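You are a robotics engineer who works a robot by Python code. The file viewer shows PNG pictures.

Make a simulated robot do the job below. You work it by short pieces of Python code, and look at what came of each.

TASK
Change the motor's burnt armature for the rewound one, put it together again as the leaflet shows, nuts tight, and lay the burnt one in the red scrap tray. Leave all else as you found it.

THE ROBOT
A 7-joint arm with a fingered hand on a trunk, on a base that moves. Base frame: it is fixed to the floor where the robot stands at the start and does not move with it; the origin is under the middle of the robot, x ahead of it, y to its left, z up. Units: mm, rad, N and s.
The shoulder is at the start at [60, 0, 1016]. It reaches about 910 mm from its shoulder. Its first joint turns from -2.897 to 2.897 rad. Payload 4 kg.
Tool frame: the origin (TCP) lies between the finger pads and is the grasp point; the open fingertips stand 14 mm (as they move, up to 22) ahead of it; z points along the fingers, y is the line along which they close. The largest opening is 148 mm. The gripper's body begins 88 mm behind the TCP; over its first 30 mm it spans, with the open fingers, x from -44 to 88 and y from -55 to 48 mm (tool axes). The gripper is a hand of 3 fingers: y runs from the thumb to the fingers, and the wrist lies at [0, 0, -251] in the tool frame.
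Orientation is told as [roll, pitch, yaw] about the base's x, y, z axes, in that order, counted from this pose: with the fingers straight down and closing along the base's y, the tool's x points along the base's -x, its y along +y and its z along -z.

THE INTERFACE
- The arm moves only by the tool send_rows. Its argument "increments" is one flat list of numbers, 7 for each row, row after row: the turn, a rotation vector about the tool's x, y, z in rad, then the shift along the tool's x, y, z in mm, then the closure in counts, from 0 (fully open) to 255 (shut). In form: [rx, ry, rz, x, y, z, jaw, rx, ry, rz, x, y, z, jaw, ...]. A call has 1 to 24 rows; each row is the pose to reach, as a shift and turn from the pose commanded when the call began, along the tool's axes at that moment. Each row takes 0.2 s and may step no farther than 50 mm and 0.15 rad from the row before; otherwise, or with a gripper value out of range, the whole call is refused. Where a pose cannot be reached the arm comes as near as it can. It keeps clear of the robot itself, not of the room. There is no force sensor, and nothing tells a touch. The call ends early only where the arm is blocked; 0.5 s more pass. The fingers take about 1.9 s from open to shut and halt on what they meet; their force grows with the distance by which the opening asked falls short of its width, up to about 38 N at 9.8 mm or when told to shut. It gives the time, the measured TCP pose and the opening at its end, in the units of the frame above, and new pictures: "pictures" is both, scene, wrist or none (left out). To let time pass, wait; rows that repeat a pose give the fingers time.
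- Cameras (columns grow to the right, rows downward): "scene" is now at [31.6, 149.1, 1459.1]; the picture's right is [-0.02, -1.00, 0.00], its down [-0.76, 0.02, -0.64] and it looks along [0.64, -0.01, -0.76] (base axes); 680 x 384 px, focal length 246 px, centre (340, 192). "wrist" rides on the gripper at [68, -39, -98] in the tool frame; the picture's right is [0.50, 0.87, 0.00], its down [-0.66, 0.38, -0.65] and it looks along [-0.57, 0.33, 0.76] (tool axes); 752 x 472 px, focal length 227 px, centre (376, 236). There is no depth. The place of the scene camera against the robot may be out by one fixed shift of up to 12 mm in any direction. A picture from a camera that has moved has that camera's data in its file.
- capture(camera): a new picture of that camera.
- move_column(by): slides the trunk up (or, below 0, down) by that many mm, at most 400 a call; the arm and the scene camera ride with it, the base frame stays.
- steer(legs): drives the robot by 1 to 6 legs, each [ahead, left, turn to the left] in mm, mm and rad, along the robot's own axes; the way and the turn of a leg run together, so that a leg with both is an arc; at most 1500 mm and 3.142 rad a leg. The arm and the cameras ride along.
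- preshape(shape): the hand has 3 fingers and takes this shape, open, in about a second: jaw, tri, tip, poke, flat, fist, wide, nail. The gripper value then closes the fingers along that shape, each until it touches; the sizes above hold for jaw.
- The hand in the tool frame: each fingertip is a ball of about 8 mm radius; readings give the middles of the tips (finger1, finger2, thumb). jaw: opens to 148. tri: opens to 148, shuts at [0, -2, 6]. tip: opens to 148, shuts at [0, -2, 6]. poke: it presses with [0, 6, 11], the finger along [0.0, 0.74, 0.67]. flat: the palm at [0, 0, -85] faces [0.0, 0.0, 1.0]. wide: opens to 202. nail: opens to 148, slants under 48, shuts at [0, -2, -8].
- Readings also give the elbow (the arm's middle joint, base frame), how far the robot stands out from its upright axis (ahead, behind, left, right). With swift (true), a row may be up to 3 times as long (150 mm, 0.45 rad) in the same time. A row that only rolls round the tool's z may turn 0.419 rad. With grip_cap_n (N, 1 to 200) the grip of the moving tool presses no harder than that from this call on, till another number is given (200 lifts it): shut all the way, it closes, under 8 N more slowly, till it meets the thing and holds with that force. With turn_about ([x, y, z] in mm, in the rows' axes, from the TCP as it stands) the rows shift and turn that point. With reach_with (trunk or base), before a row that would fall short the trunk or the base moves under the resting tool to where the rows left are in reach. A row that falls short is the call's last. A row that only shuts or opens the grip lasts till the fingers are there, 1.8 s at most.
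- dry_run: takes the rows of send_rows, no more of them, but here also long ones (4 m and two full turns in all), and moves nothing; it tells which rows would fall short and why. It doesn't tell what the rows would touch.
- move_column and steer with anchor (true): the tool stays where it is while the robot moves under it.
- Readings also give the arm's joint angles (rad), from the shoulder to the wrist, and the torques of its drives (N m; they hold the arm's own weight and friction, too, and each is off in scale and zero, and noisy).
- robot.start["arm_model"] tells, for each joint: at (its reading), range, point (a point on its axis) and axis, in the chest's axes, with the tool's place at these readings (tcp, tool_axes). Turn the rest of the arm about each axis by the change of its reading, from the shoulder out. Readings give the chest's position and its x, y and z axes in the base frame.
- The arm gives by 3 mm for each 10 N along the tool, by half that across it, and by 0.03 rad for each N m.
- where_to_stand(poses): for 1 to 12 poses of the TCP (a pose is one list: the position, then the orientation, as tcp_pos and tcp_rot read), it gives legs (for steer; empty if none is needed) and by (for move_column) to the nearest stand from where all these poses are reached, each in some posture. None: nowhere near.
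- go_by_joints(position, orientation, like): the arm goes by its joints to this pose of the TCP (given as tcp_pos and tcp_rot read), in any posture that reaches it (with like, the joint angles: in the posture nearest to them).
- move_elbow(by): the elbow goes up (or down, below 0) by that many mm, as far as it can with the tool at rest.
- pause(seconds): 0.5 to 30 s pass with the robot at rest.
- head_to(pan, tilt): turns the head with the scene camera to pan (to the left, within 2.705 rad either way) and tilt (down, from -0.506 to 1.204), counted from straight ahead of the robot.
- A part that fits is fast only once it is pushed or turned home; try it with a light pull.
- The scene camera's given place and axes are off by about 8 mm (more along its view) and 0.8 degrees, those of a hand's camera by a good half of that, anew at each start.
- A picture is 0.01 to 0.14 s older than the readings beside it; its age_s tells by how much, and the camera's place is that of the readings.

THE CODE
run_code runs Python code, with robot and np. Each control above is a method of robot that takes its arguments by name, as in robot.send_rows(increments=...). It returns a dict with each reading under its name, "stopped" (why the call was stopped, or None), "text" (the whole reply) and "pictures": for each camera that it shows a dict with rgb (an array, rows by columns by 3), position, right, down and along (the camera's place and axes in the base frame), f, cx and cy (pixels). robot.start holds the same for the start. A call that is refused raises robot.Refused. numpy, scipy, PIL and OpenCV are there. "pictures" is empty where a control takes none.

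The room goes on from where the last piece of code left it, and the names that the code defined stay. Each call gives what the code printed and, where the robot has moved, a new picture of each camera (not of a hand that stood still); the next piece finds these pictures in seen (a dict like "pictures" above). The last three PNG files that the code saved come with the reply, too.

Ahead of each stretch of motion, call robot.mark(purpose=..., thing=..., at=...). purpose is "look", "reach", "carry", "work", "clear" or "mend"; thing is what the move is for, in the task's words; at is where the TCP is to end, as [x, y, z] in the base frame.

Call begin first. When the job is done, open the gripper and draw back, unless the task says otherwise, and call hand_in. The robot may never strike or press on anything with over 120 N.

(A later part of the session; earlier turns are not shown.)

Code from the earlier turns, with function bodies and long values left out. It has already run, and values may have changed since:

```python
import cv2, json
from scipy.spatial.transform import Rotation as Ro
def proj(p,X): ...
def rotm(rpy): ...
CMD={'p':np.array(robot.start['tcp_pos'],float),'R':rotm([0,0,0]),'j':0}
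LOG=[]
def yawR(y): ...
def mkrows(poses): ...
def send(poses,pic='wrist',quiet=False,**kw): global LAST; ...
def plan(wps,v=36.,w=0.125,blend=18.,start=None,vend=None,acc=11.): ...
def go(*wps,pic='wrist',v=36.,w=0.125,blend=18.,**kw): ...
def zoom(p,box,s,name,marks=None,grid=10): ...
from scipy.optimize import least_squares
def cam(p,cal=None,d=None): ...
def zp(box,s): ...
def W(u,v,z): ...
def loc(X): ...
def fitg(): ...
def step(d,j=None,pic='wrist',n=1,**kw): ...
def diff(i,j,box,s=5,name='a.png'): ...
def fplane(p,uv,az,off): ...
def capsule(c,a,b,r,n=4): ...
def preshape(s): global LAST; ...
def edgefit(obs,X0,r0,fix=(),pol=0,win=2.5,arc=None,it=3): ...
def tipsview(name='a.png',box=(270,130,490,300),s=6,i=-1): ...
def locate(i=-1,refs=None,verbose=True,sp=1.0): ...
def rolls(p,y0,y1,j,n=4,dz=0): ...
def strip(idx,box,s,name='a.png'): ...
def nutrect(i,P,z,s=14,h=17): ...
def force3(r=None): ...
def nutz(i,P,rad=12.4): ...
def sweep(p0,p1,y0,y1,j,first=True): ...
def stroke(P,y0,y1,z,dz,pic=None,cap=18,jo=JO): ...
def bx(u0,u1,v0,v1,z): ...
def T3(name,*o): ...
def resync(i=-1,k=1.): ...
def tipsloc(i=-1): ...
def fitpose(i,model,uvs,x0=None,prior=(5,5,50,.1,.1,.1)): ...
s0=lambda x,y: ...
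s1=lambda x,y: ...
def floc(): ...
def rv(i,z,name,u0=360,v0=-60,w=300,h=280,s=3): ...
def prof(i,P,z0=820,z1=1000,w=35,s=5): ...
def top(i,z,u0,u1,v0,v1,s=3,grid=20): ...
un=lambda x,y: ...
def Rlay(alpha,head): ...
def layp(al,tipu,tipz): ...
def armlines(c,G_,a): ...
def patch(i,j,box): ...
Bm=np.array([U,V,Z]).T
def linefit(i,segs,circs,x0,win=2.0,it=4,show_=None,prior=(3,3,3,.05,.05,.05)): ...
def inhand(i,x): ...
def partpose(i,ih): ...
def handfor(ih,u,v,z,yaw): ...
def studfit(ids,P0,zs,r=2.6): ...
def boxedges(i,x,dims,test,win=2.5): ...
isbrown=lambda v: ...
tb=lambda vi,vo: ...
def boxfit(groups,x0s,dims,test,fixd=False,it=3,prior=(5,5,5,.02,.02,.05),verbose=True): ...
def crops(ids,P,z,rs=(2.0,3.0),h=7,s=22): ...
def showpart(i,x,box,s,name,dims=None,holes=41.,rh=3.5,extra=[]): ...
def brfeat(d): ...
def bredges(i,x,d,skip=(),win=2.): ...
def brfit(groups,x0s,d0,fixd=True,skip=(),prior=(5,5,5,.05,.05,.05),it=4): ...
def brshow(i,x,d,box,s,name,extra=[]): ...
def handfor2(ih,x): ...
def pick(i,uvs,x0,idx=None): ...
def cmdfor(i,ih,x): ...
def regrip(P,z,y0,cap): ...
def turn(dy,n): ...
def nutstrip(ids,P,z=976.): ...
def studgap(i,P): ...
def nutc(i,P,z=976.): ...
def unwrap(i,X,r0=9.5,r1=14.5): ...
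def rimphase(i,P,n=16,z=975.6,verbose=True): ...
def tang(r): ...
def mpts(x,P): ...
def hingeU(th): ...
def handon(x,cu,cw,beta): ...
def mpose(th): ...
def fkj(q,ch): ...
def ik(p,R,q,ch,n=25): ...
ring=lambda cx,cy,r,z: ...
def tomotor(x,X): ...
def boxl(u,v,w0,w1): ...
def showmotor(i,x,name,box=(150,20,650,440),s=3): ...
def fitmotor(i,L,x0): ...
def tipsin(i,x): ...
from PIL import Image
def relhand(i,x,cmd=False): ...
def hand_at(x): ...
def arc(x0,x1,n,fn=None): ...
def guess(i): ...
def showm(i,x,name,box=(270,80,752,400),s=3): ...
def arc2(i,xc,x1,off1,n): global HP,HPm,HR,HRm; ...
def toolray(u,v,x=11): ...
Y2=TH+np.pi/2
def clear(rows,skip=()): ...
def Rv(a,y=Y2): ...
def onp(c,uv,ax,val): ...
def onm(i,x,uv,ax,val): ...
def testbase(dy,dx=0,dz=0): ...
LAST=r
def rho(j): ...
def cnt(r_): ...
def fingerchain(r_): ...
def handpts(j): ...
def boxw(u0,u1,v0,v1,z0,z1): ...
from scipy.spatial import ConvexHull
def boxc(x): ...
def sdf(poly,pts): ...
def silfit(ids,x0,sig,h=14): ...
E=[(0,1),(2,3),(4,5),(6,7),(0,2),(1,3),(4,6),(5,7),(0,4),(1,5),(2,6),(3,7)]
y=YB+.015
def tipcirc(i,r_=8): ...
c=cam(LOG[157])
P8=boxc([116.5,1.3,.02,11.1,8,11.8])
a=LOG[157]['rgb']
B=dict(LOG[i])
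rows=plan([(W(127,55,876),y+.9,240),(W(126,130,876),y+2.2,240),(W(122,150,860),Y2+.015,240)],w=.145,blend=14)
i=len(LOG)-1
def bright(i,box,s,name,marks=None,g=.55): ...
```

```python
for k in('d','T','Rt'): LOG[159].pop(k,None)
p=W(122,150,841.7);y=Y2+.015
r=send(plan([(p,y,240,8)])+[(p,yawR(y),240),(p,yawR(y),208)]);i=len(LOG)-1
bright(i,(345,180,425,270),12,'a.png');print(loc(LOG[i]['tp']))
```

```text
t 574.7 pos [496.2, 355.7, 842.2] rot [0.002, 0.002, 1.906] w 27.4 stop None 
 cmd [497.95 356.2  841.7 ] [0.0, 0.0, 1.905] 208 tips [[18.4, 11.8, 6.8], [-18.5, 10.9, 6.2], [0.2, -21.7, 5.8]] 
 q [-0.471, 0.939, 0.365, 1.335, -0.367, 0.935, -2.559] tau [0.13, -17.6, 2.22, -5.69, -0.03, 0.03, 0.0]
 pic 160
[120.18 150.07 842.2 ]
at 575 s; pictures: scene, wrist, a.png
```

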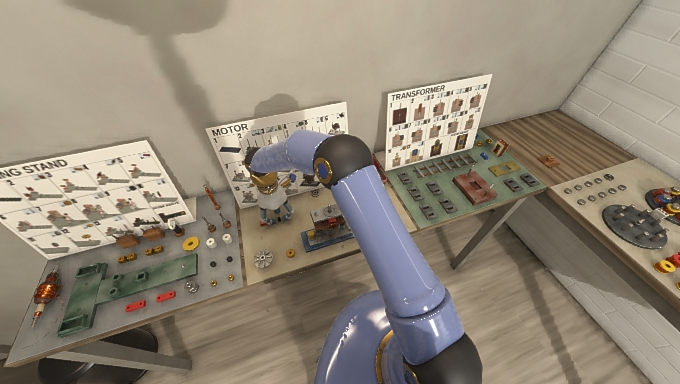

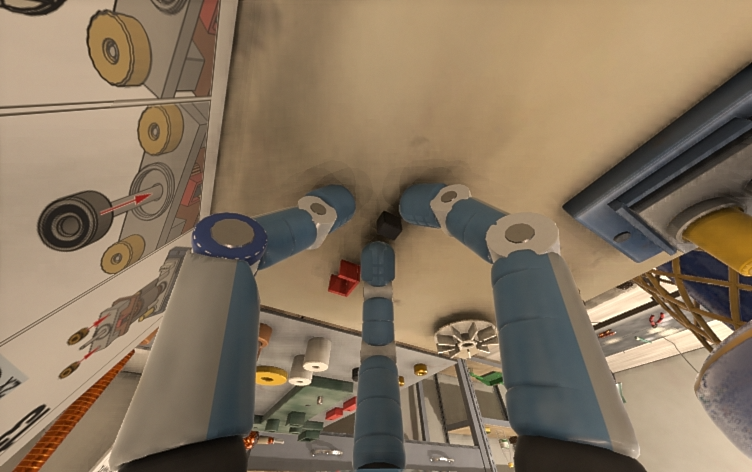

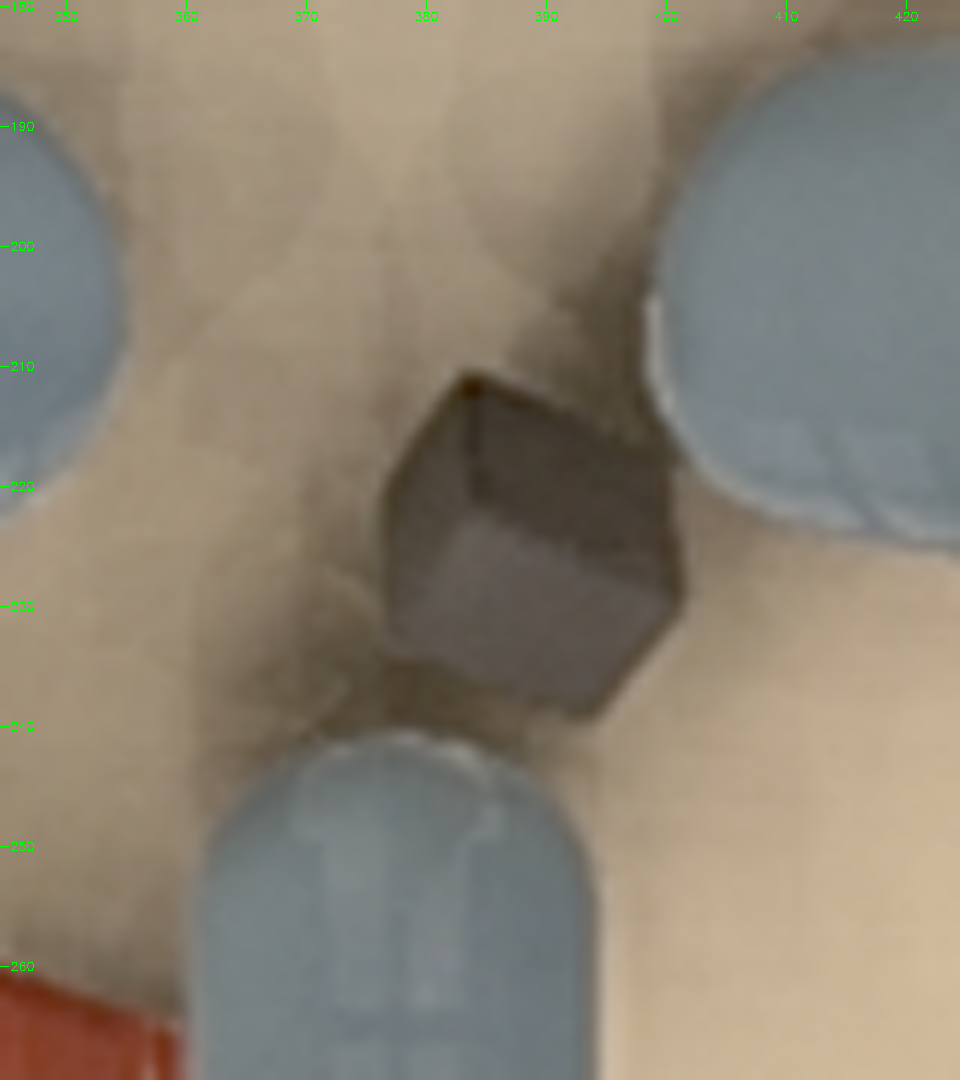

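```python
def fitbox(i,pts,x0,dims=(11.2,8.2,11.8),idx=None):
    c=cam(LOG[i]);pts=np.array(pts)
    if idx is None:
        pr=proj(c,boxc([*x0,*dims]));sh=pts.mean(0)-pr.mean(0);hull=ConvexHull(pr).vertices;idx=[hull[np.argmin(np.linalg.norm(pr[hull]+sh-p,axis=1))] for p in pts]
    o=least_squares(lambda x:(proj(c,boxc([*x,*dims])[idx])-pts).ravel(),x0);print(' box',o.x.round(3),idx,np.abs(o.fun).max().round(2));return o.x
z12=zp((345,180,425,270),12)
xb=fitbox(160,[z12(*p) for p in[(468,366),(672,450),(690,597),(595,724),(385,642),(380,502)]],[114,150,0])
BETA=np.radians(52);ALPHA=np.radians(38)
def tcp_for(F,R,j):
    """TCP so that the middle between the two fingertips is at F"""
    return F-R@np.array([0,.53*rho(j),6.])
def lean_rows(F0,F1,a0,a1,j0,j1,n,y=Y2):
    out=[]
    for k in range(1,n+1):
        s=k/n;s=s*s*(3-2*s)*.6+.4*s;R=Rv(a0+(a1-a0)*s,y);j=j0 if k<n else j1
        out.append((tcp_for(F0+(F1-F0)*min(1,s*2.5),R,j),R,j))
    return out
F0=CMD['p']+CMD['R']@np.array([0,.53*rho(208),6.]);print(loc(F0))
rows=lean_rows(F0,W(xb[0]-1,xb[1],841.5),0,BETA,208,208,10,Y2+xb[2]);print(clear(rows))
print(robot.dry_run(increments=mkrows(rows))['text'])
q=np.array(LAST['joint angles']);ch=np.array(LAST['chest position'])
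for p,R,j in rows: q,e,pt=ik(p,R,q,ch,12);print(q.round(2),round(e,1))
```

```text
box [111.51 151.28   0.08] [np.int32(4), np.int32(0), np.int32(1), np.int32(3), np.int32(7), np.int32(6)] 0.96
[110.9  149.83 835.7 ]
{'foot': (17.9, 9), 'body': (28.1, 9), 'plate': (23.4, 9), 'caps': (59.4, 9), 'brk': (25.5, 9), 'shaft': (73.0, 9), 'nutR': (98.1, 9), 'studL': (43.7, 9), 'capac': (38.1, 9), 'peg': (155.1, 0), 'bearing': (110.6, 0), 'mat': (2.2, 0), 'fan': (27.8, 9), 'nutL': (38.0, 9), 'leaf': (26.6, 0)}
every row is in reach
fingertips at the last pose, as now bent (base frame): [[492.0, 336.0, 842.0], [479.0, 371.0, 840.0], [504.0, 363.0, 867.0]]
[-0.44  0.91  0.42  1.4  -0.46  0.87 -2.54] 0.0
[-0.43  0.87  0.43  1.5  -0.55  0.77 -2.45] 0.0
[-0.45  0.81  0.41  1.61 -0.66  0.64 -2.32] 0.0
[-0.52  0.75  0.32  1.72 -0.79  0.5  -2.15] 0.0
[-0.68  0.7   0.13  1.83 -0.98  0.33 -1.89] 0.0
[-1.04  0.7  -0.29  1.93 -1.26  0.11 -1.44] 0.0
[-1.55  0.96 -0.91  2.   -1.03 -0.27 -1.34] 0.0
[-1.69  1.11 -1.05  2.06 -0.77 -0.39 -1.43] 0.0
[-1.77  1.22 -1.12  2.1  -0.61 -0.46 -1.47] 0.0
[-1.81  1.29 -1.14  2.12 -0.51 -0.49 -1.49] 0.0
at 575 s; pictures: scene, wrist
```

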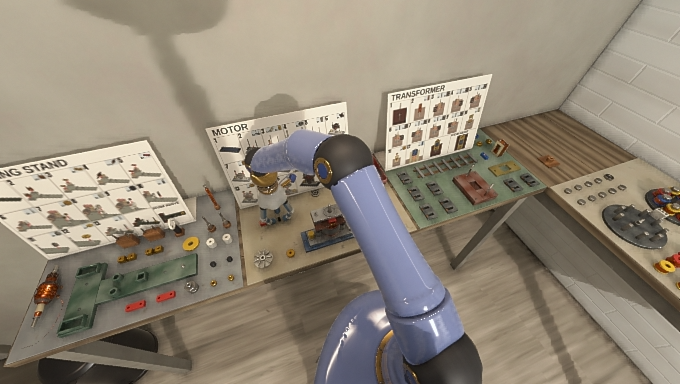

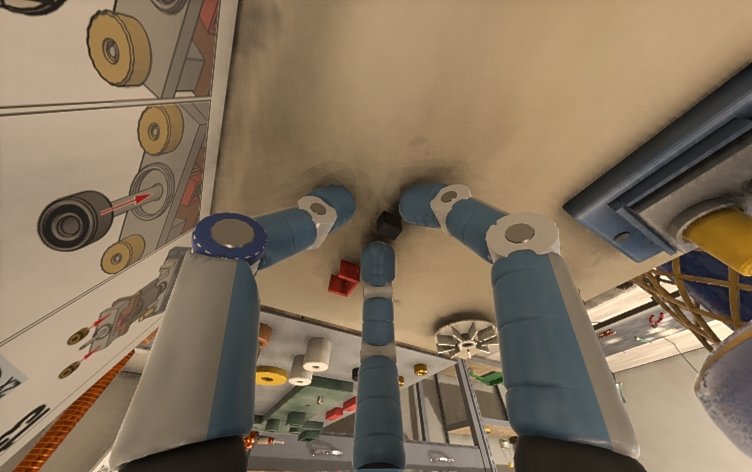

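```python
print(LAST['text'])
def ikmin(p,R,q,ch,n=12):
    q=np.array(q,float)
    for k in range(n):
        p0,R0_,J,pt=fkj(q,ch);e=np.r_[p-p0,300*Ro.from_matrix(R@R0_.T).as_rotvec()]
        dq=J.T@np.linalg.solve(J@J.T+25*np.eye(6),e);dq*=min(1,.25/np.abs(dq).max());q=q+dq
    return q,pt
for q3 in(.365,.7,1.0):
    q=np.array(LAST['joint angles'])
    for k in range(30):
        q[2]+=(q3-q[2])*.3;q,pt=ikmin(CMD['p'],CMD['R'],q,ch,3)
    print('start',q.round(2),pt[3].round(0))
    for p,R,j in rows[1::2]: q,pt=ikmin(p,R,q,ch);print('  ',q.round(2),pt[3].round(0))
```

```text
clock: 574.7
tcp_pos: [496.2, 355.7, 842.2]
tcp_rot: [0.002, 0.002, 1.906]
grip_width: 27.4
shape: tri
fingertips: [[18.4, 11.8, 6.8], [-18.5, 10.9, 6.2], [0.2, -21.7, 5.8]]
joint angles: [-0.471, 0.939, 0.365, 1.335, -0.367, 0.935, -2.559]
joint torques: [0.13, -17.6, 2.22, -5.69, -0.03, 0.03, 0.0]
elbow: [319.9, 141.9, 1256.4]
joints allow a turn about the tool's z of: [6.283, -0.698]
trunk travel left (down, up): [-522.0, 68.0]
robot x, y, heading: [3.9, -4.1, -0.001]
stands out: [580.0, 288.0, 415.0, 262.0]
chest position: [2.5, -1.4, 1085.8]
chest axes: [[1.0, 0.0015, -0.0001], [-0.0015, 1.0, -0.0002], [0.0001, 0.0002, 1.0]]
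head pan, tilt: [-0.021, 0.869]
start [-0.47  0.94  0.37  1.34 -0.37  0.93 -2.56] [ 317.  142. 1258.]
   [-0.49  0.85  0.33  1.5  -0.44  0.75 -2.52] [ 300.  140. 1282.]
   [-0.64  0.73  0.16  1.72 -0.59  0.44 -2.29] [ 262.  153. 1312.]
   [-1.13  0.72 -0.4   1.93 -0.81  0.05 -1.85] [ 182.  217. 1316.]
   [-1.61  1.   -0.93  2.06 -0.56 -0.31 -1.73] [  80.  295. 1249.]
   [-1.76  1.19 -1.05  2.12 -0.35 -0.44 -1.73] [  35.  318. 1195.]
start [-0.29  1.02  0.69  1.34 -0.69  1.02 -2.37] [ 345.  107. 1237.]
   [-0.29  0.94  0.66  1.5  -0.78  0.85 -2.31] [ 332.  103. 1262.]
   [-0.39  0.79  0.51  1.72 -0.99  0.58 -2.02] [ 299.  114. 1299.]
   [-0.73  0.69  0.09  1.93 -1.55  0.31 -1.28] [ 239.  163. 1324.]
   [-0.74  0.71  0.14  2.06 -2.22  0.55 -0.6 ] [ 242.  168. 1318.]
   [-0.73  0.75  0.18  2.12 -2.37  0.76 -0.44] [ 249.  175. 1307.]
start [-0.16  1.15  0.98  1.34 -0.98  1.16 -2.24] [ 370.   79. 1204.]
   [-0.13  1.07  0.96  1.5  -1.08  1.01 -2.16] [ 362.   69. 1228.]
   [-0.16  0.94  0.86  1.72 -1.3   0.79 -1.87] [ 340.   70. 1266.]
   [-0.26  0.82  0.7   1.93 -1.74  0.67 -1.34] [ 313.   90. 1294.]
   [-0.31  0.84  0.66  2.06 -2.17  0.82 -0.9 ] [ 312.  103. 1290.]
   [-0.34  0.88  0.64  2.12 -2.35  0.99 -0.73] [ 317.  112. 1278.]
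at 575 s; pictures: none, as the robot has not moved
```

```python
yb=Y2+.05;F1=W(xb[0]-2,xb[1],851)
rows=lean_rows(F0,F1,0,.15,208,208,3,yb)
robot.mark(purpose='mend',thing='brush',at=[float(t) for t in tcp_for(W(xb[0],xb[1],836),Rv(BETA,yb),222)])
r=send(rows,pic=None)
r=robot.move_elbow(by=-55);LAST=r;print(r['text'])
```

```text
t 575.7 pos [493.9, 356.6, 857.0] rot [-0.146, 0.007, 1.94] w 26.4 stop None 
 cmd [495.07 357.19 858.59] [-0.15, 0.007, 1.939] 208 tips [[18.4, 11.8, 6.8], [-18.5, 10.9, 6.2], [0.2, -21.7, 5.8]] 
 q [-0.497, 0.813, 0.328, 1.527, -0.442, 0.738, -2.484] tau [-0.02, -16.72, 1.59, -5.51, -0.19, -0.13, -0.03]
clock: 577.0
tcp_pos: [494.1, 357.0, 857.3]
tcp_rot: [-0.146, 0.009, 1.94]
grip_width: 26.4
shape: tri
fingertips: [[18.4, 11.8, 6.8], [-18.5, 10.9, 6.2], [0.2, -21.7, 5.8]]
joint angles: [-0.147, 1.019, 0.925, 1.525, -1.038, 0.984, -2.135]
joint torques: [-0.24, -16.1, 4.92, -4.36, -0.11, -0.14, -0.04]
elbow: [352.5, 71.0, 1246.0]
trunk travel left (down, up): [-522.0, 68.0]
robot x, y, heading: [3.9, -4.1, -0.001]
stands out: [562.0, 288.0, 405.0, 262.0]
chest position: [2.4, -1.3, 1086.0]
chest axes: [[1.0, 0.0016, 0.0001], [-0.0016, 1.0, -0.0003], [-0.0001, 0.0003, 1.0]]
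head pan, tilt: [-0.021, 0.869]
at 577 s; pictures: scene, wrist
```

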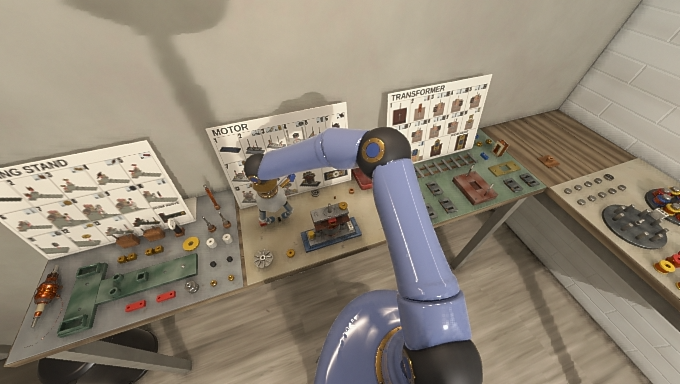

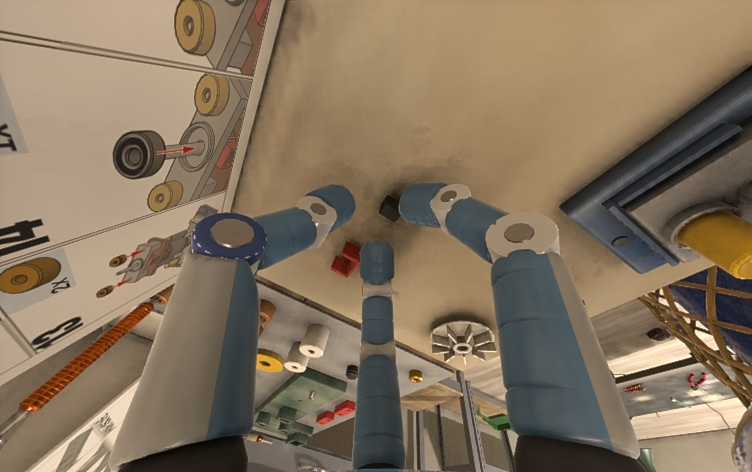

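```python
rows=[];F2=W(xb[0]-15,xb[1],842.5);n=9
for k in range(1,n+1):
    s=k/n;s=s*s*(3-2*s)*.6+.4*s;R=Rv(.15+(BETA-.15)*s,yb);F=F1+(F2-F1)*[s,s,s*s];rows.append((tcp_for(F,R,208),R,208))
print(clear(rows))
r=send(rows);i=len(LOG)-1;locate()
bright(i,(345,170,425,260),12,'a.png');print(loc(LOG[i]['tp']),tipsloc())
```

```text
{'foot': (7.6, 8), 'body': (21.2, 8), 'plate': (16.1, 8), 'caps': (54.6, 8), 'brk': (15.1, 8), 'shaft': (64.9, 8), 'nutR': (92.5, 8), 'studL': (32.1, 8), 'capac': (31.9, 8), 'peg': (162.7, 0), 'bearing': (121.4, 0), 'mat': (8.0, 8), 'fan': (19.1, 8), 'nutL': (34.4, 8), 'leaf': (41.4, 0)}
t 579.2 pos [473.9, 349.9, 855.6] rot [-0.903, 0.044, 1.926] w 26.4 stop None 
 cmd [475.16 350.61 854.93] [-0.907, 0.039, 1.921] 208 tips [[18.4, 11.8, 6.8], [-18.5, 10.9, 6.2], [0.2, -21.7, 5.8]] 
 q [-0.354, 0.862, 0.641, 2.162, -2.344, 1.012, -0.679] tau [-0.09, -13.19, 3.25, -2.75, -0.51, 0.76, 0.01]
 pic 161
 pic 161 n 87 err 0.45 TCP loc [ 98.83 151.91 855.3 ] minus cmd [0.22 0.08 0.37] rpy [-0.9021, 0.0398, 1.9238]
[ 97.19 151.56 855.6 ] [[ 97.49 132.93 842.57]
 [ 96.33 169.83 842.18]
 [116.81 152.86 868.73]]
at 579 s; pictures: scene, wrist, a.png
```

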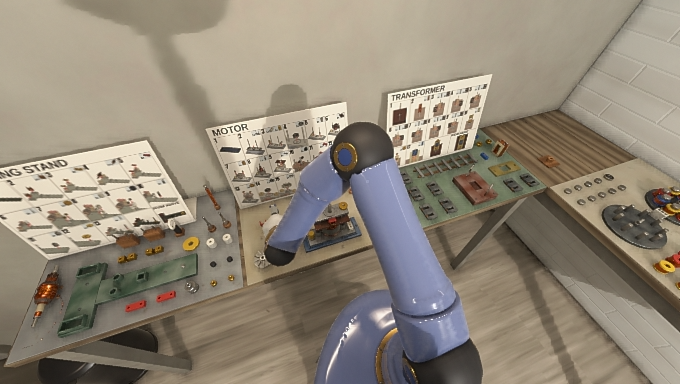

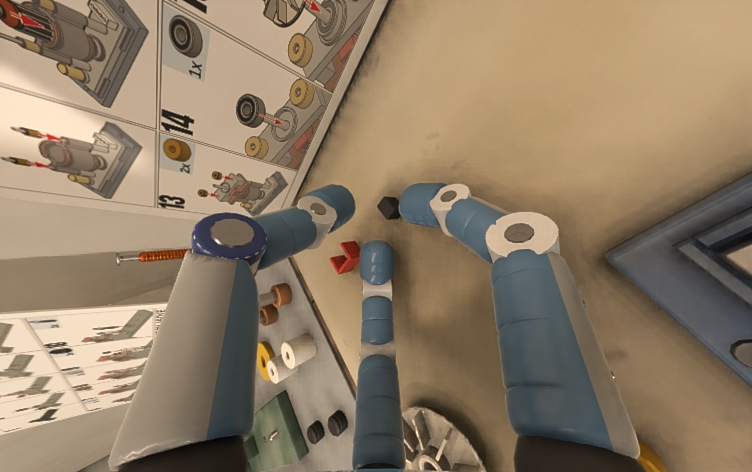

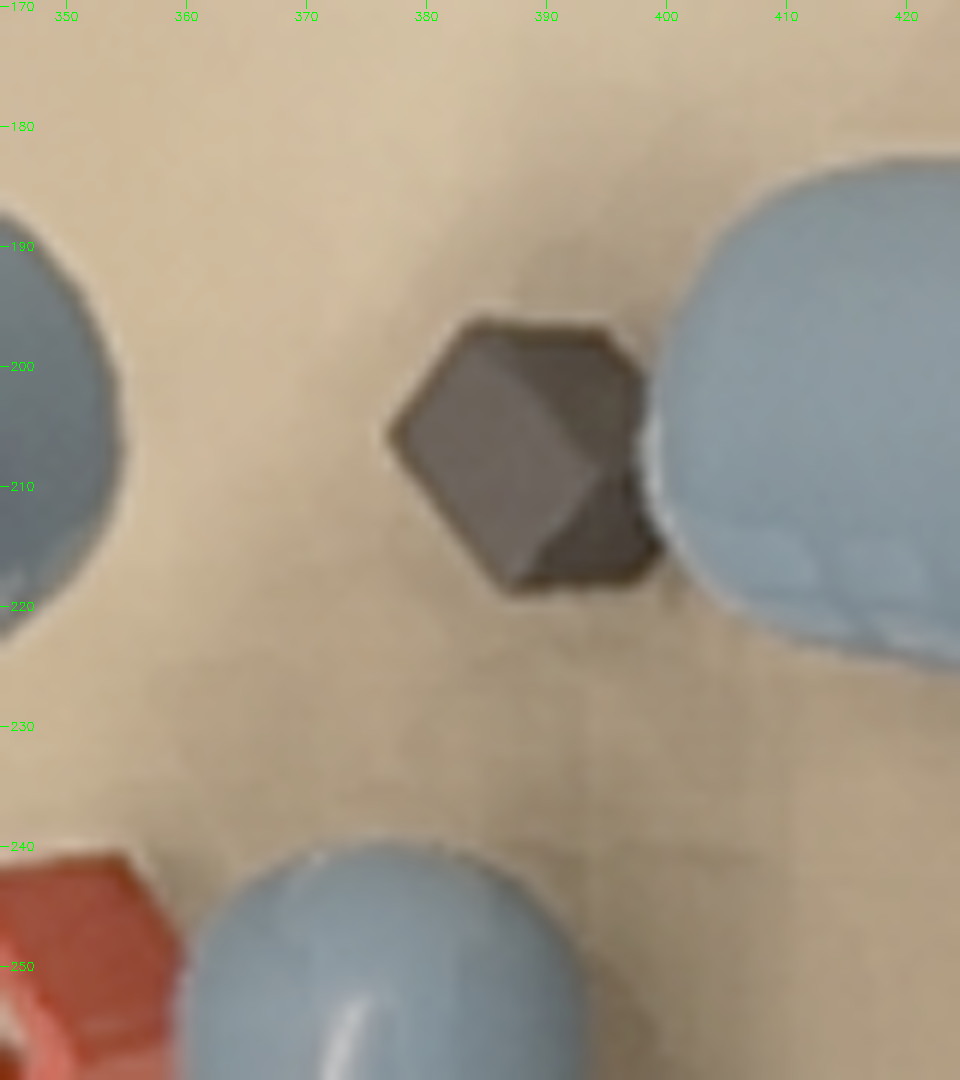

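```python
z12=zp((345,170,425,260),12)
pts=[z12(*p) for p in[(476,316),(606,328),(640,590),(509,599),(384,434),(605,470)]]
c=cam(LOG[161]);idx=[5,4,2,3,7,1]
o=least_squares(lambda x:(proj(c,boxc([*x[:3],11.2,8.2,11.9])[idx]+[0,0,x[3]])-pts).ravel(),[111,151,0,0]);print(o.x.round(3),np.abs(o.fun).max())
o=least_squares(lambda x:(proj(c,boxc(x)[idx])-pts).ravel(),[111,151,0,11,8,12]);print(o.x.round(3),np.abs(o.fun).max())
xb=fitbox(161,pts,[111,151,0],(11.,8.,11.8),idx)
P8=boxc([*xb,11,8,11.8]);bright(161,(345,170,425,260),12,'a.png',[proj(c,P8[list(e)]) for e in E]+tipcirc(161))
# two-view check of the brush's corner and of the cap
for i in(160,161): print(i,loc(cam(LOG[i])['position']))
```

```text
[112.59 150.24   0.03  -0.11] 0.5537279541890143
[112.81 150.47   0.04  11.37   8.44  11.17] 0.36634749579351933
 box [112.56 150.21   0.03] [5, 4, 2, 3, 7, 1] 0.65
160 [159.81  86.43 934.26]
161 [ 52.55  89.37 944.98]
at 579 s; pictures: a.png
```

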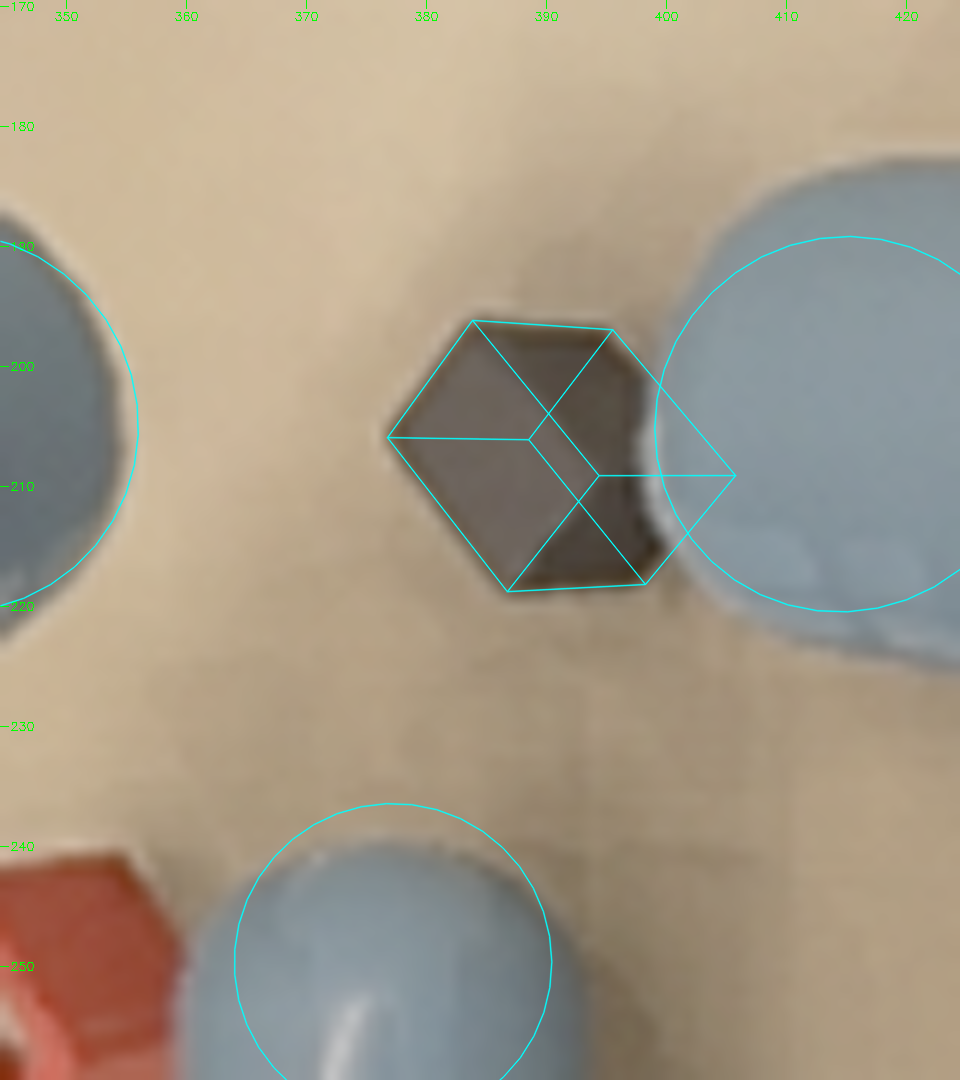

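```python
FACES=[((0,1,3,2),(-1,0,0)),((4,5,7,6),(1,0,0)),((0,1,5,4),(0,-1,0)),((2,3,7,6),(0,1,0)),((0,2,6,4),(0,0,-1)),((1,3,7,5),(0,0,1))]
def edgepts(i,P8,rng=1.6,occl=True):
    c=cam(LOG[i]);cen=P8.mean(0);vis=[(P8[list(f)].mean(0)-cen)@(c['position']-P8[list(f)].mean(0))>0 for f,_ in FACES]
    g=LOG[i]['rgb'].astype(np.float32);lum=g.mean(2);blue=(g[...,2]-g[...,0]>4)&(lum>25);blue=cv2.dilate(blue.astype(np.uint8),np.ones((5,5),np.uint8));out=[]
    for e in E:
        nv=sum(v for (f,_),v in zip(FACES,vis) if e[0] in f and e[1] in f)
        if nv==0: continue
        a,b=proj(c,P8[list(e)]);Lp=np.linalg.norm(b-a);t=(b-a)/Lp;n=np.array([-t[1],t[0]])
        if n@((a+b)/2-proj(c,cen))<0: n=-n
        for s in np.arange(2,Lp-1.9,.7):
            p=a+t*s
            if occl and blue[int(round(p[1])),int(round(p[0]))]: continue
            rr=np.arange(-rng,rng+.01,.05);q=(p+rr[:,None]*n).astype(np.float32);v=cv2.remap(lum,q[None,:,0],q[None,:,1],cv2.INTER_CUBIC)[0]
            gr=np.abs(np.convolve(np.gradient(v),np.ones(9)/9,'same'));k=gr.argmax()
            if 4<k<len(rr)-5 and gr[k]>.1:
                w=np.clip(gr-.6*gr[k],0,None);out.append((e,nv,p+n*(w@rr)/w.sum(),n,gr[k]))
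    return out
X0={156:[116.44,1.35,.02],160:[111.5,151.3,.05],161:[112.56,150.21,.03]}
for i in X0:
    x=np.r_[X0[i],11.3,8.2,11.4];c=cam(LOG[i])
    for it in range(3):
        ep=edgepts(i,boxc(x))
        def res(z):
            pr=proj(c,boxc(z[:6]));o_=[]
            for e,nv,p,n,g_ in ep:
                a,b=pr[e[0]],pr[e[1]];t=(b-a)/np.linalg.norm(b-a);m=np.array([-t[1],t[0]]);m*=np.sign(m@n);o_.append((m@(p-a)-(z[6] if nv==1 else 0))*(1 if nv==1 else .5))
            return np.r_[o_,(z[4]-7.9)*5]
        o=least_squares(res,np.r_[x,0],loss='soft_l1',f_scale=.15);x=o.x[:6]
    print(i,o.x.round(2),len(ep),sum(e[1]==2 for e in ep),np.std(o.fun).round(2))
```

```text
156 [116.61   0.98   0.02  11.39   8.47  10.45   0.3 ] 118 37 0.31
160 [111.37 151.66   0.03  10.99   7.91  11.01   0.68] 133 44 0.17
161 [112.98 150.75   0.03  10.98   7.92  11.06   0.44] 84 29 0.13
at 579 s; pictures: none, as the robot has not moved
```

```python
def Rl(a,dy=0.): return Ro.from_rotvec([0,0,dy]).as_matrix()@Rv(a)
R=Rl(BETA,.025);Fb=W(112.7-.3,150.4-.1,835.2)
p=tcp_for(Fb,R,234)
rows=plan([(p+[0,0,1.0],R,219,6)])
r=send(rows);i=len(LOG)-1;locate();c=cam(LOG[i])
P8=boxc([112.7,150.4,.03,11.1,8,11.1]);bright(i,(345,175,425,265),12,'a.png',[proj(c,P8[list(e)]) for e in E]+tipcirc(i));print(tipsloc(),loc(LOG[i]['T']+LOG[i]['Rt']@[0,7.3,6]))
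```

```text
t 580.3 pos [488.9, 353.0, 843.6] rot [-0.91, 0.002, 1.918] w 20.3 stop None 
 cmd [488.52 353.4  845.65] [-0.908, -0.0, 1.915] 219.0 tips [[14.7, 9.1, 6.3], [-15.4, 8.3, 5.6], [-0.1, -17.5, 6.0]] 
 q [-0.333, 0.906, 0.628, 2.126, -2.403, 0.997, -0.641] tau [0.3, -14.09, 3.43, -2.62, -0.49, 0.7, 0.03]
 pic 162
 pic 162 n 64 err 0.45 TCP loc [113.29 149.92 844.22] minus cmd [ 1.12 -0.37 -1.43] rpy [-0.9094, -0.0024, 1.9181]
[[113.09 135.24 833.14]
 [112.17 165.32 834.27]
 [128.76 150.44 854.35]] [113.54 149.95 834.78]
at 580 s; pictures: scene, wrist, a.png
```

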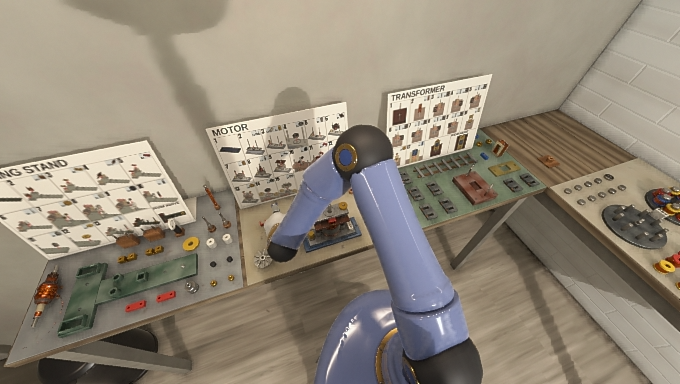

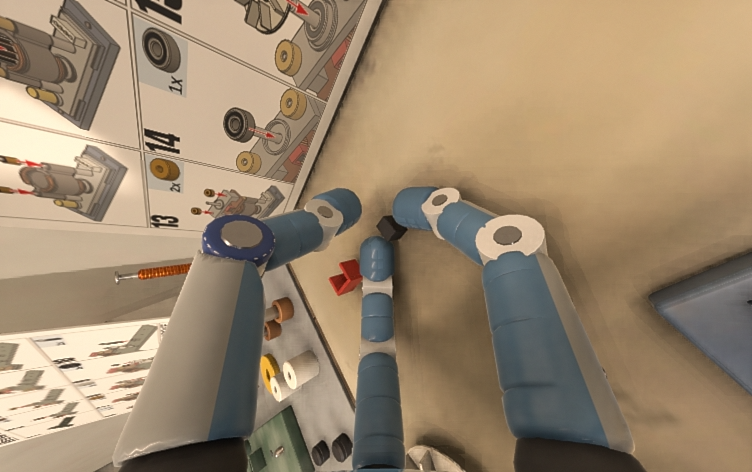

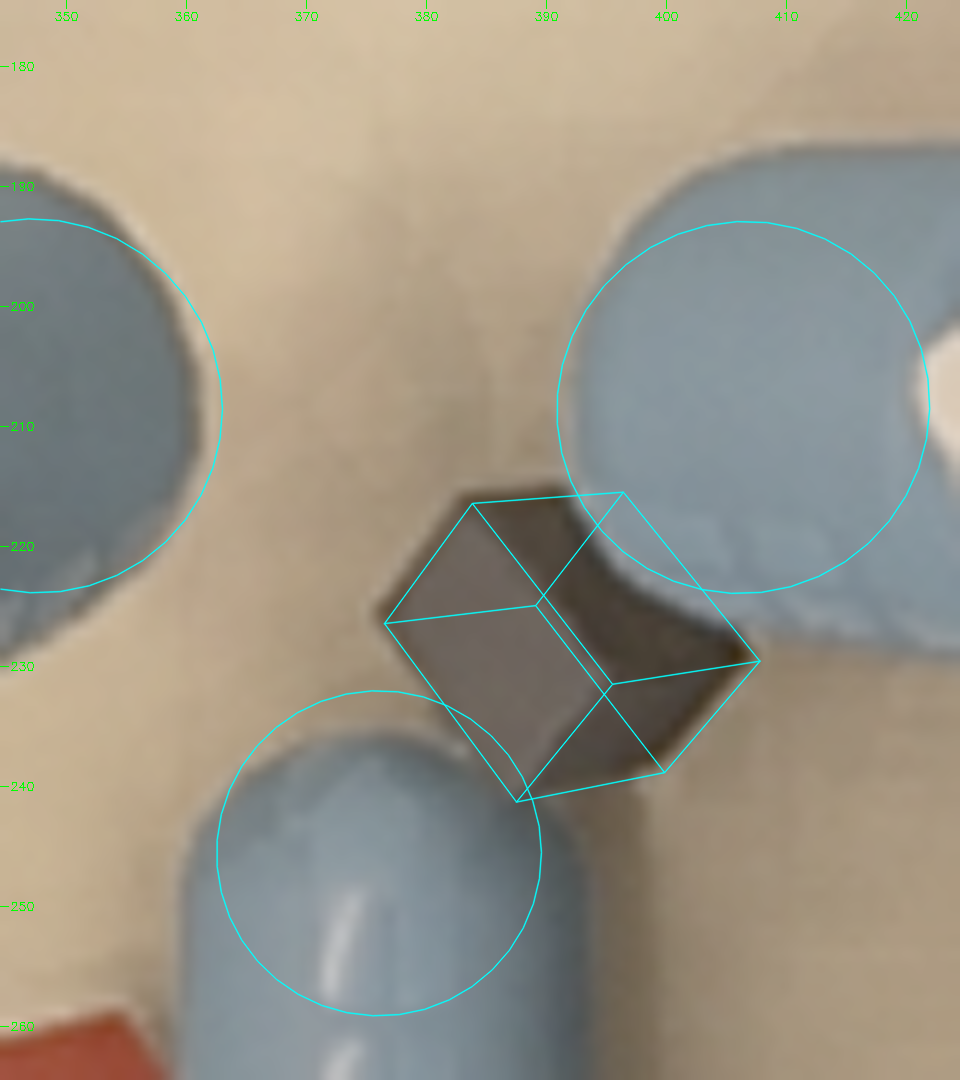

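```python
p=CMD['p']+Bm@[-.5,.3,.8];R=CMD['R']
rows=[(p,R,219),(p,R,229),(p,R,239),(p,R,239),(p,R,239)]+plan([(p+[0,0,30],R,239,9)],start=(p,R,239))
r=send(rows,grip_cap_n=8);i=len(LOG)-1;locate()
bright(i,(345,175,425,265),12,'a.png')
```

```text
t 587.7 pos [487.9, 352.9, 876.4] rot [-0.91, 0.002, 1.918] w 14.4 stop None 
 cmd [487.96 353.53 876.45] [-0.908, -0.0, 1.915] 239.0 tips [[9.7, 3.3, 3.8], [-10.0, 3.4, 3.2], [0.3, -8.3, 1.5]] 
 q [-0.302, 0.819, 0.672, 2.149, -2.334, 0.955, -0.691] tau [0.01, -13.58, 3.21, -3.41, -0.44, 0.64, -0.05]
 pic 163
 pic 163 n 114 err 0.39 TCP loc [112.84 149.66 876.35] minus cmd [ 1.17 -0.94 -0.1 ] rpy [-0.9104, 0.0003, 1.9163]
at 588 s; pictures: scene, wrist, a.png
```

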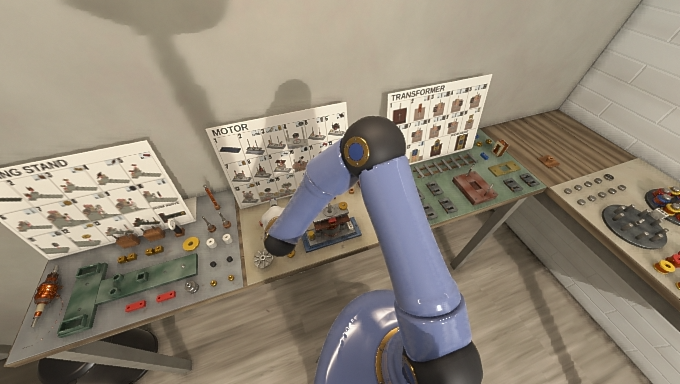

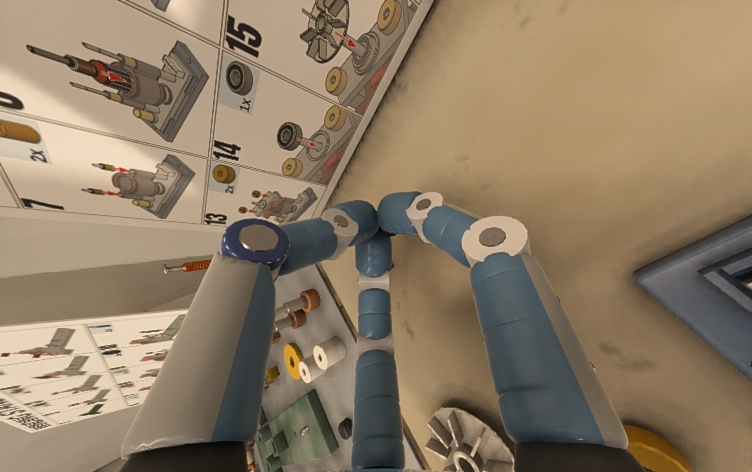

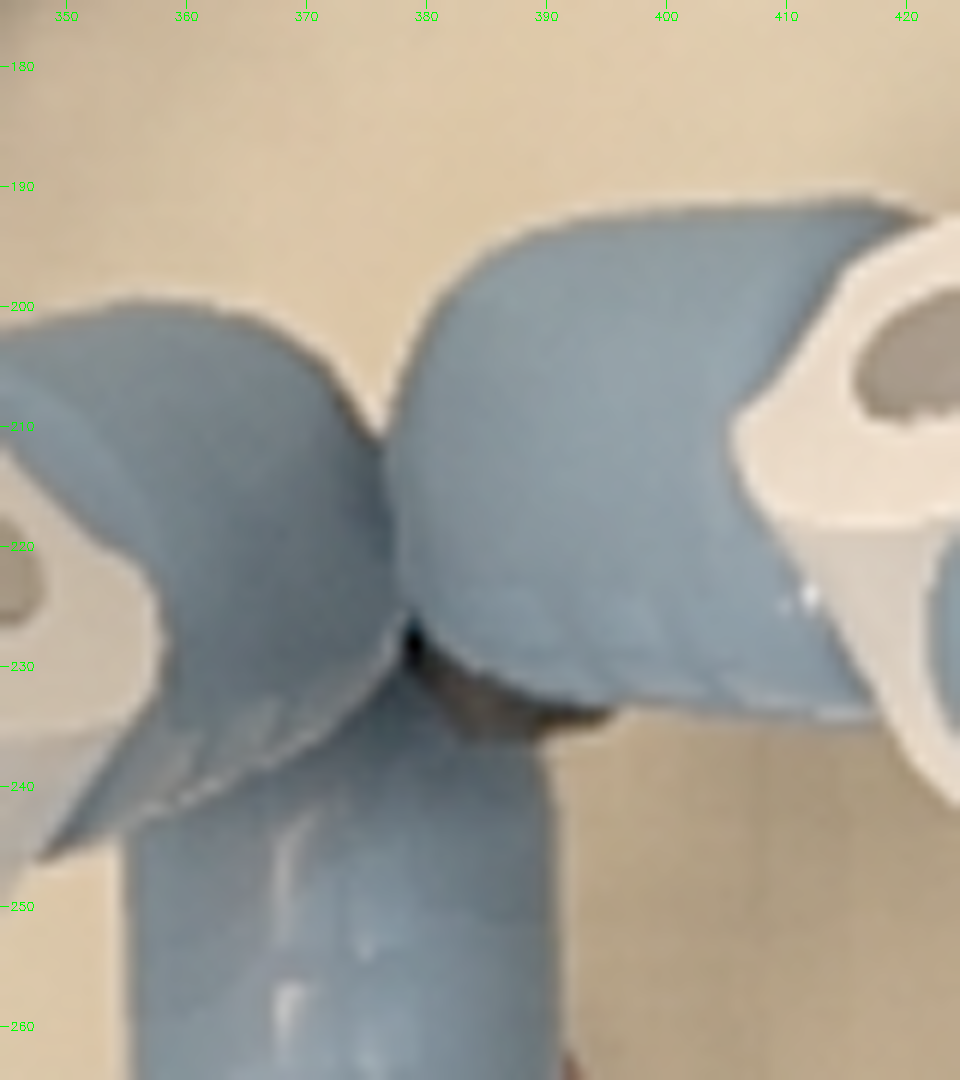

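```python
print(LAST['text'])
def brush_in_hand(i,F,a=2.2,b=5.6,beta=BETA,dims=(11.1,8,11.1),yaw=0.):
    """corners (same order as boxc) of the brush pinched at tool point F"""
    p=LOG[i];d=p.get('d',np.zeros(6));Rt=Ro.from_rotvec(d[3:]).as_matrix()@rotm(p['tr'])
    up=np.array([0,-np.sin(beta),-np.cos(beta)]);fu=np.array([0,-np.cos(beta),np.sin(beta)]);sv=np.cross(up,fu)
    P=np.array([np.array(F)+fu*((b-dims[0]) if s0<0 else b)+sv*s1*dims[1]/2+up*((a-dims[2]) if s2==0 else a) for s0 in(-1,1) for s1 in(-1,1) for s2 in(0,1)])
    return p['tp']+d[:3]+P@Rt.T
c=cam(LOG[163]);P8=brush_in_hand(163,[0,3.4,3.5]);bright(163,(355,195,415,255),16,'a.png',[proj(c,P8[list(e)]) for e in E],g=.5)
bright(163,(355,195,415,255),16,'b.png',g=.45)
r2=robot.capture(camera='wrist');print(r2.get('fingertips'));a=r2['pictures']['wrist']['rgb'];Image.fromarray((255*(a[195:255,355:415]/255.)**.45).astype(np.uint8)).resize((960,960),Image.BICUBIC).save('c.png')
```

```text
clock: 587.7
tcp_pos: [487.9, 352.9, 876.4]
tcp_rot: [-0.91, 0.002, 1.918]
grip_width: 14.4
shape: tri
fingertips: [[9.7, 3.3, 3.8], [-10.0, 3.4, 3.2], [0.3, -8.3, 1.5]]
joint angles: [-0.302, 0.819, 0.672, 2.149, -2.334, 0.955, -0.691]
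joint torques: [0.01, -13.58, 3.21, -3.41, -0.44, 0.64, -0.05]
elbow: [308.3, 97.0, 1292.2]
joints allow a turn about the tool's z of: [4.887, -3.491]
trunk travel left (down, up): [-522.0, 68.0]
robot x, y, heading: [3.9, -4.1, -0.001]
stands out: [504.0, 288.0, 394.0, 262.0]
chest position: [2.6, -2.2, 1086.1]
chest axes: [[1.0, 0.0015, -0.0001], [-0.0015, 1.0, -0.0002], [0.0001, 0.0002, 1.0]]
head pan, tilt: [-0.021, 0.869]
None
at 588 s; pictures: a.png, b.png, c.png
```

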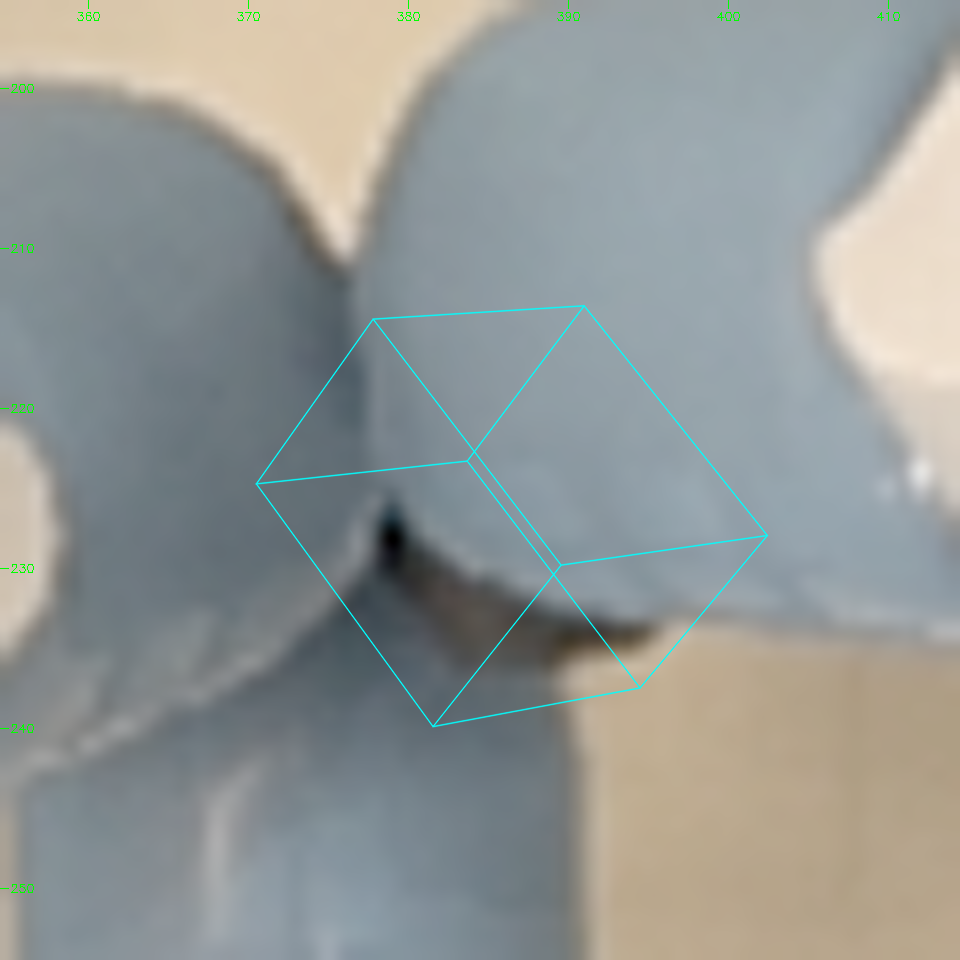

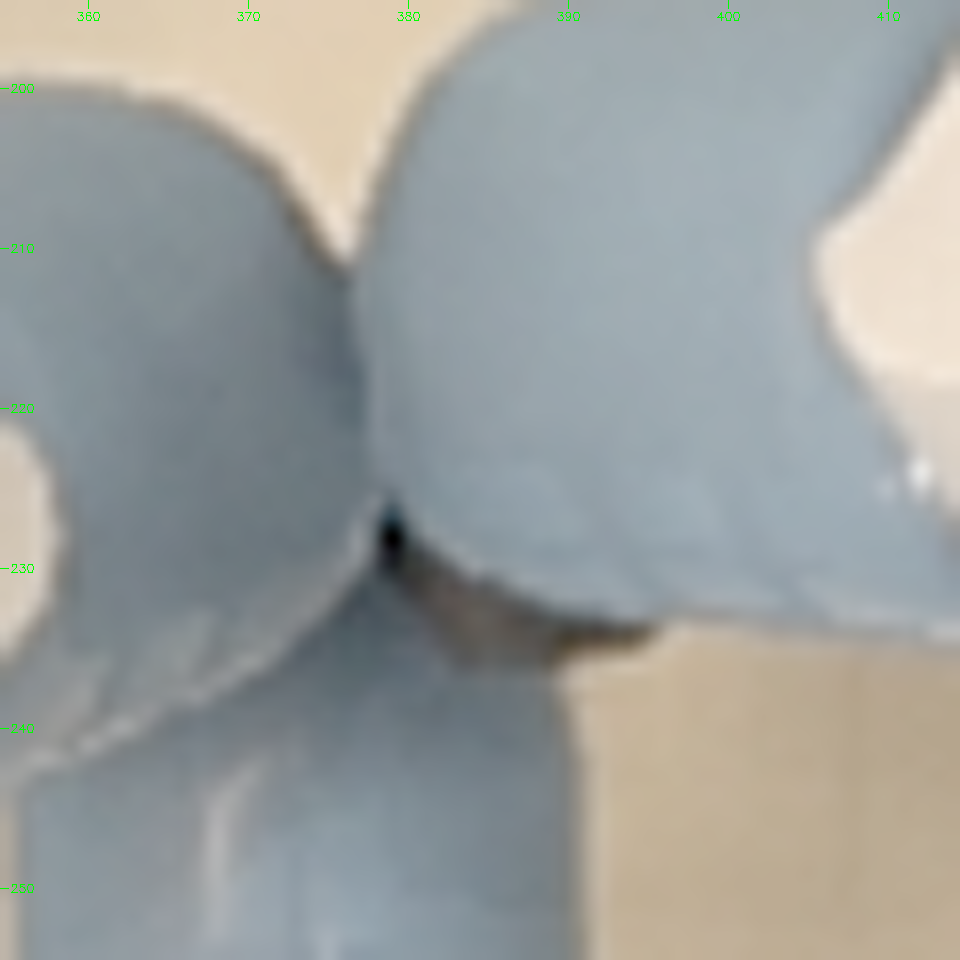

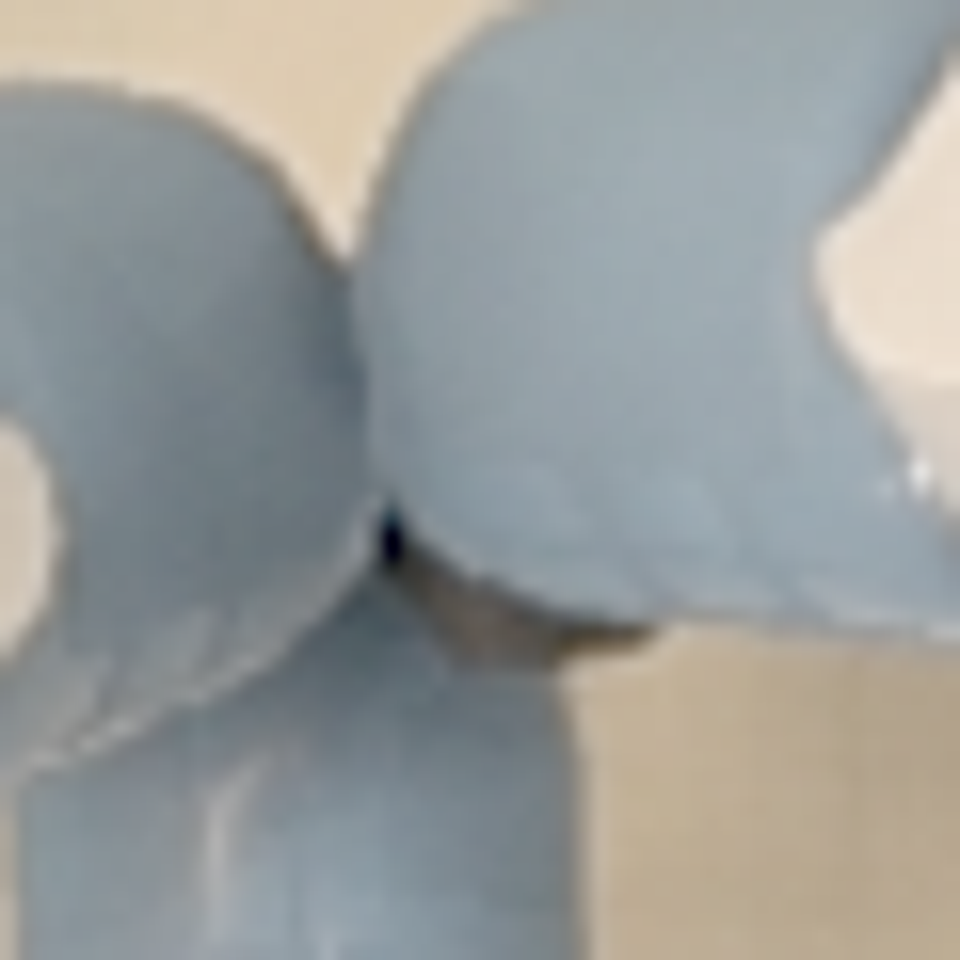

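```python
PK=(p.copy(),R.copy())
r=send(plan([(p,R,239,9)]),pic=None)
r=send([(p,R,239)],grip_cap_n=2.5);i=len(LOG)-1;locate();c=cam(LOG[i]);print(r['grip_width'])
P8=boxc([112.7,150.4,.03,11.1,8,11.1]);bright(i,(355,195,415,255),16,'a.png',[proj(c,P8[list(e)]) for e in E],g=.5)
```

```text
t 589.0 pos [486.8, 353.7, 844.8] rot [-0.91, 0.002, 1.918] w 14.4 stop None 
 cmd [487.96 353.53 846.45] [-0.908, -0.0, 1.915] 239.0 tips [[9.7, 3.3, 3.8], [-10.0, 3.4, 3.2], [0.3, -8.3, 1.5]] 
 q [-0.326, 0.908, 0.641, 2.128, -2.4, 1.004, -0.648] tau [0.38, -14.38, 3.61, -2.51, -0.46, 0.66, -0.06]
t 589.6 pos [486.9, 353.9, 845.1] rot [-0.91, 0.002, 1.918] w 15.7 stop None 
 cmd [487.96 353.53 846.45] [-0.908, -0.0, 1.915] 239 tips [[10.2, 4.1, 4.1], [-10.7, 5.0, 3.9], [0.5, -11.3, 2.8]] 
 q [-0.326, 0.906, 0.641, 2.128, -2.4, 1.002, -0.648] tau [0.17, -14.1, 3.51, -2.81, -0.48, 0.72, -0.01]
 pic 164
 pic 164 n 69 err 0.43 TCP loc [112.42 150.94 845.78] minus cmd [ 0.75  0.34 -0.67] rpy [-0.9106, -0.0026, 1.917]
15.7
at 590 s; pictures: scene, wrist, a.png
```

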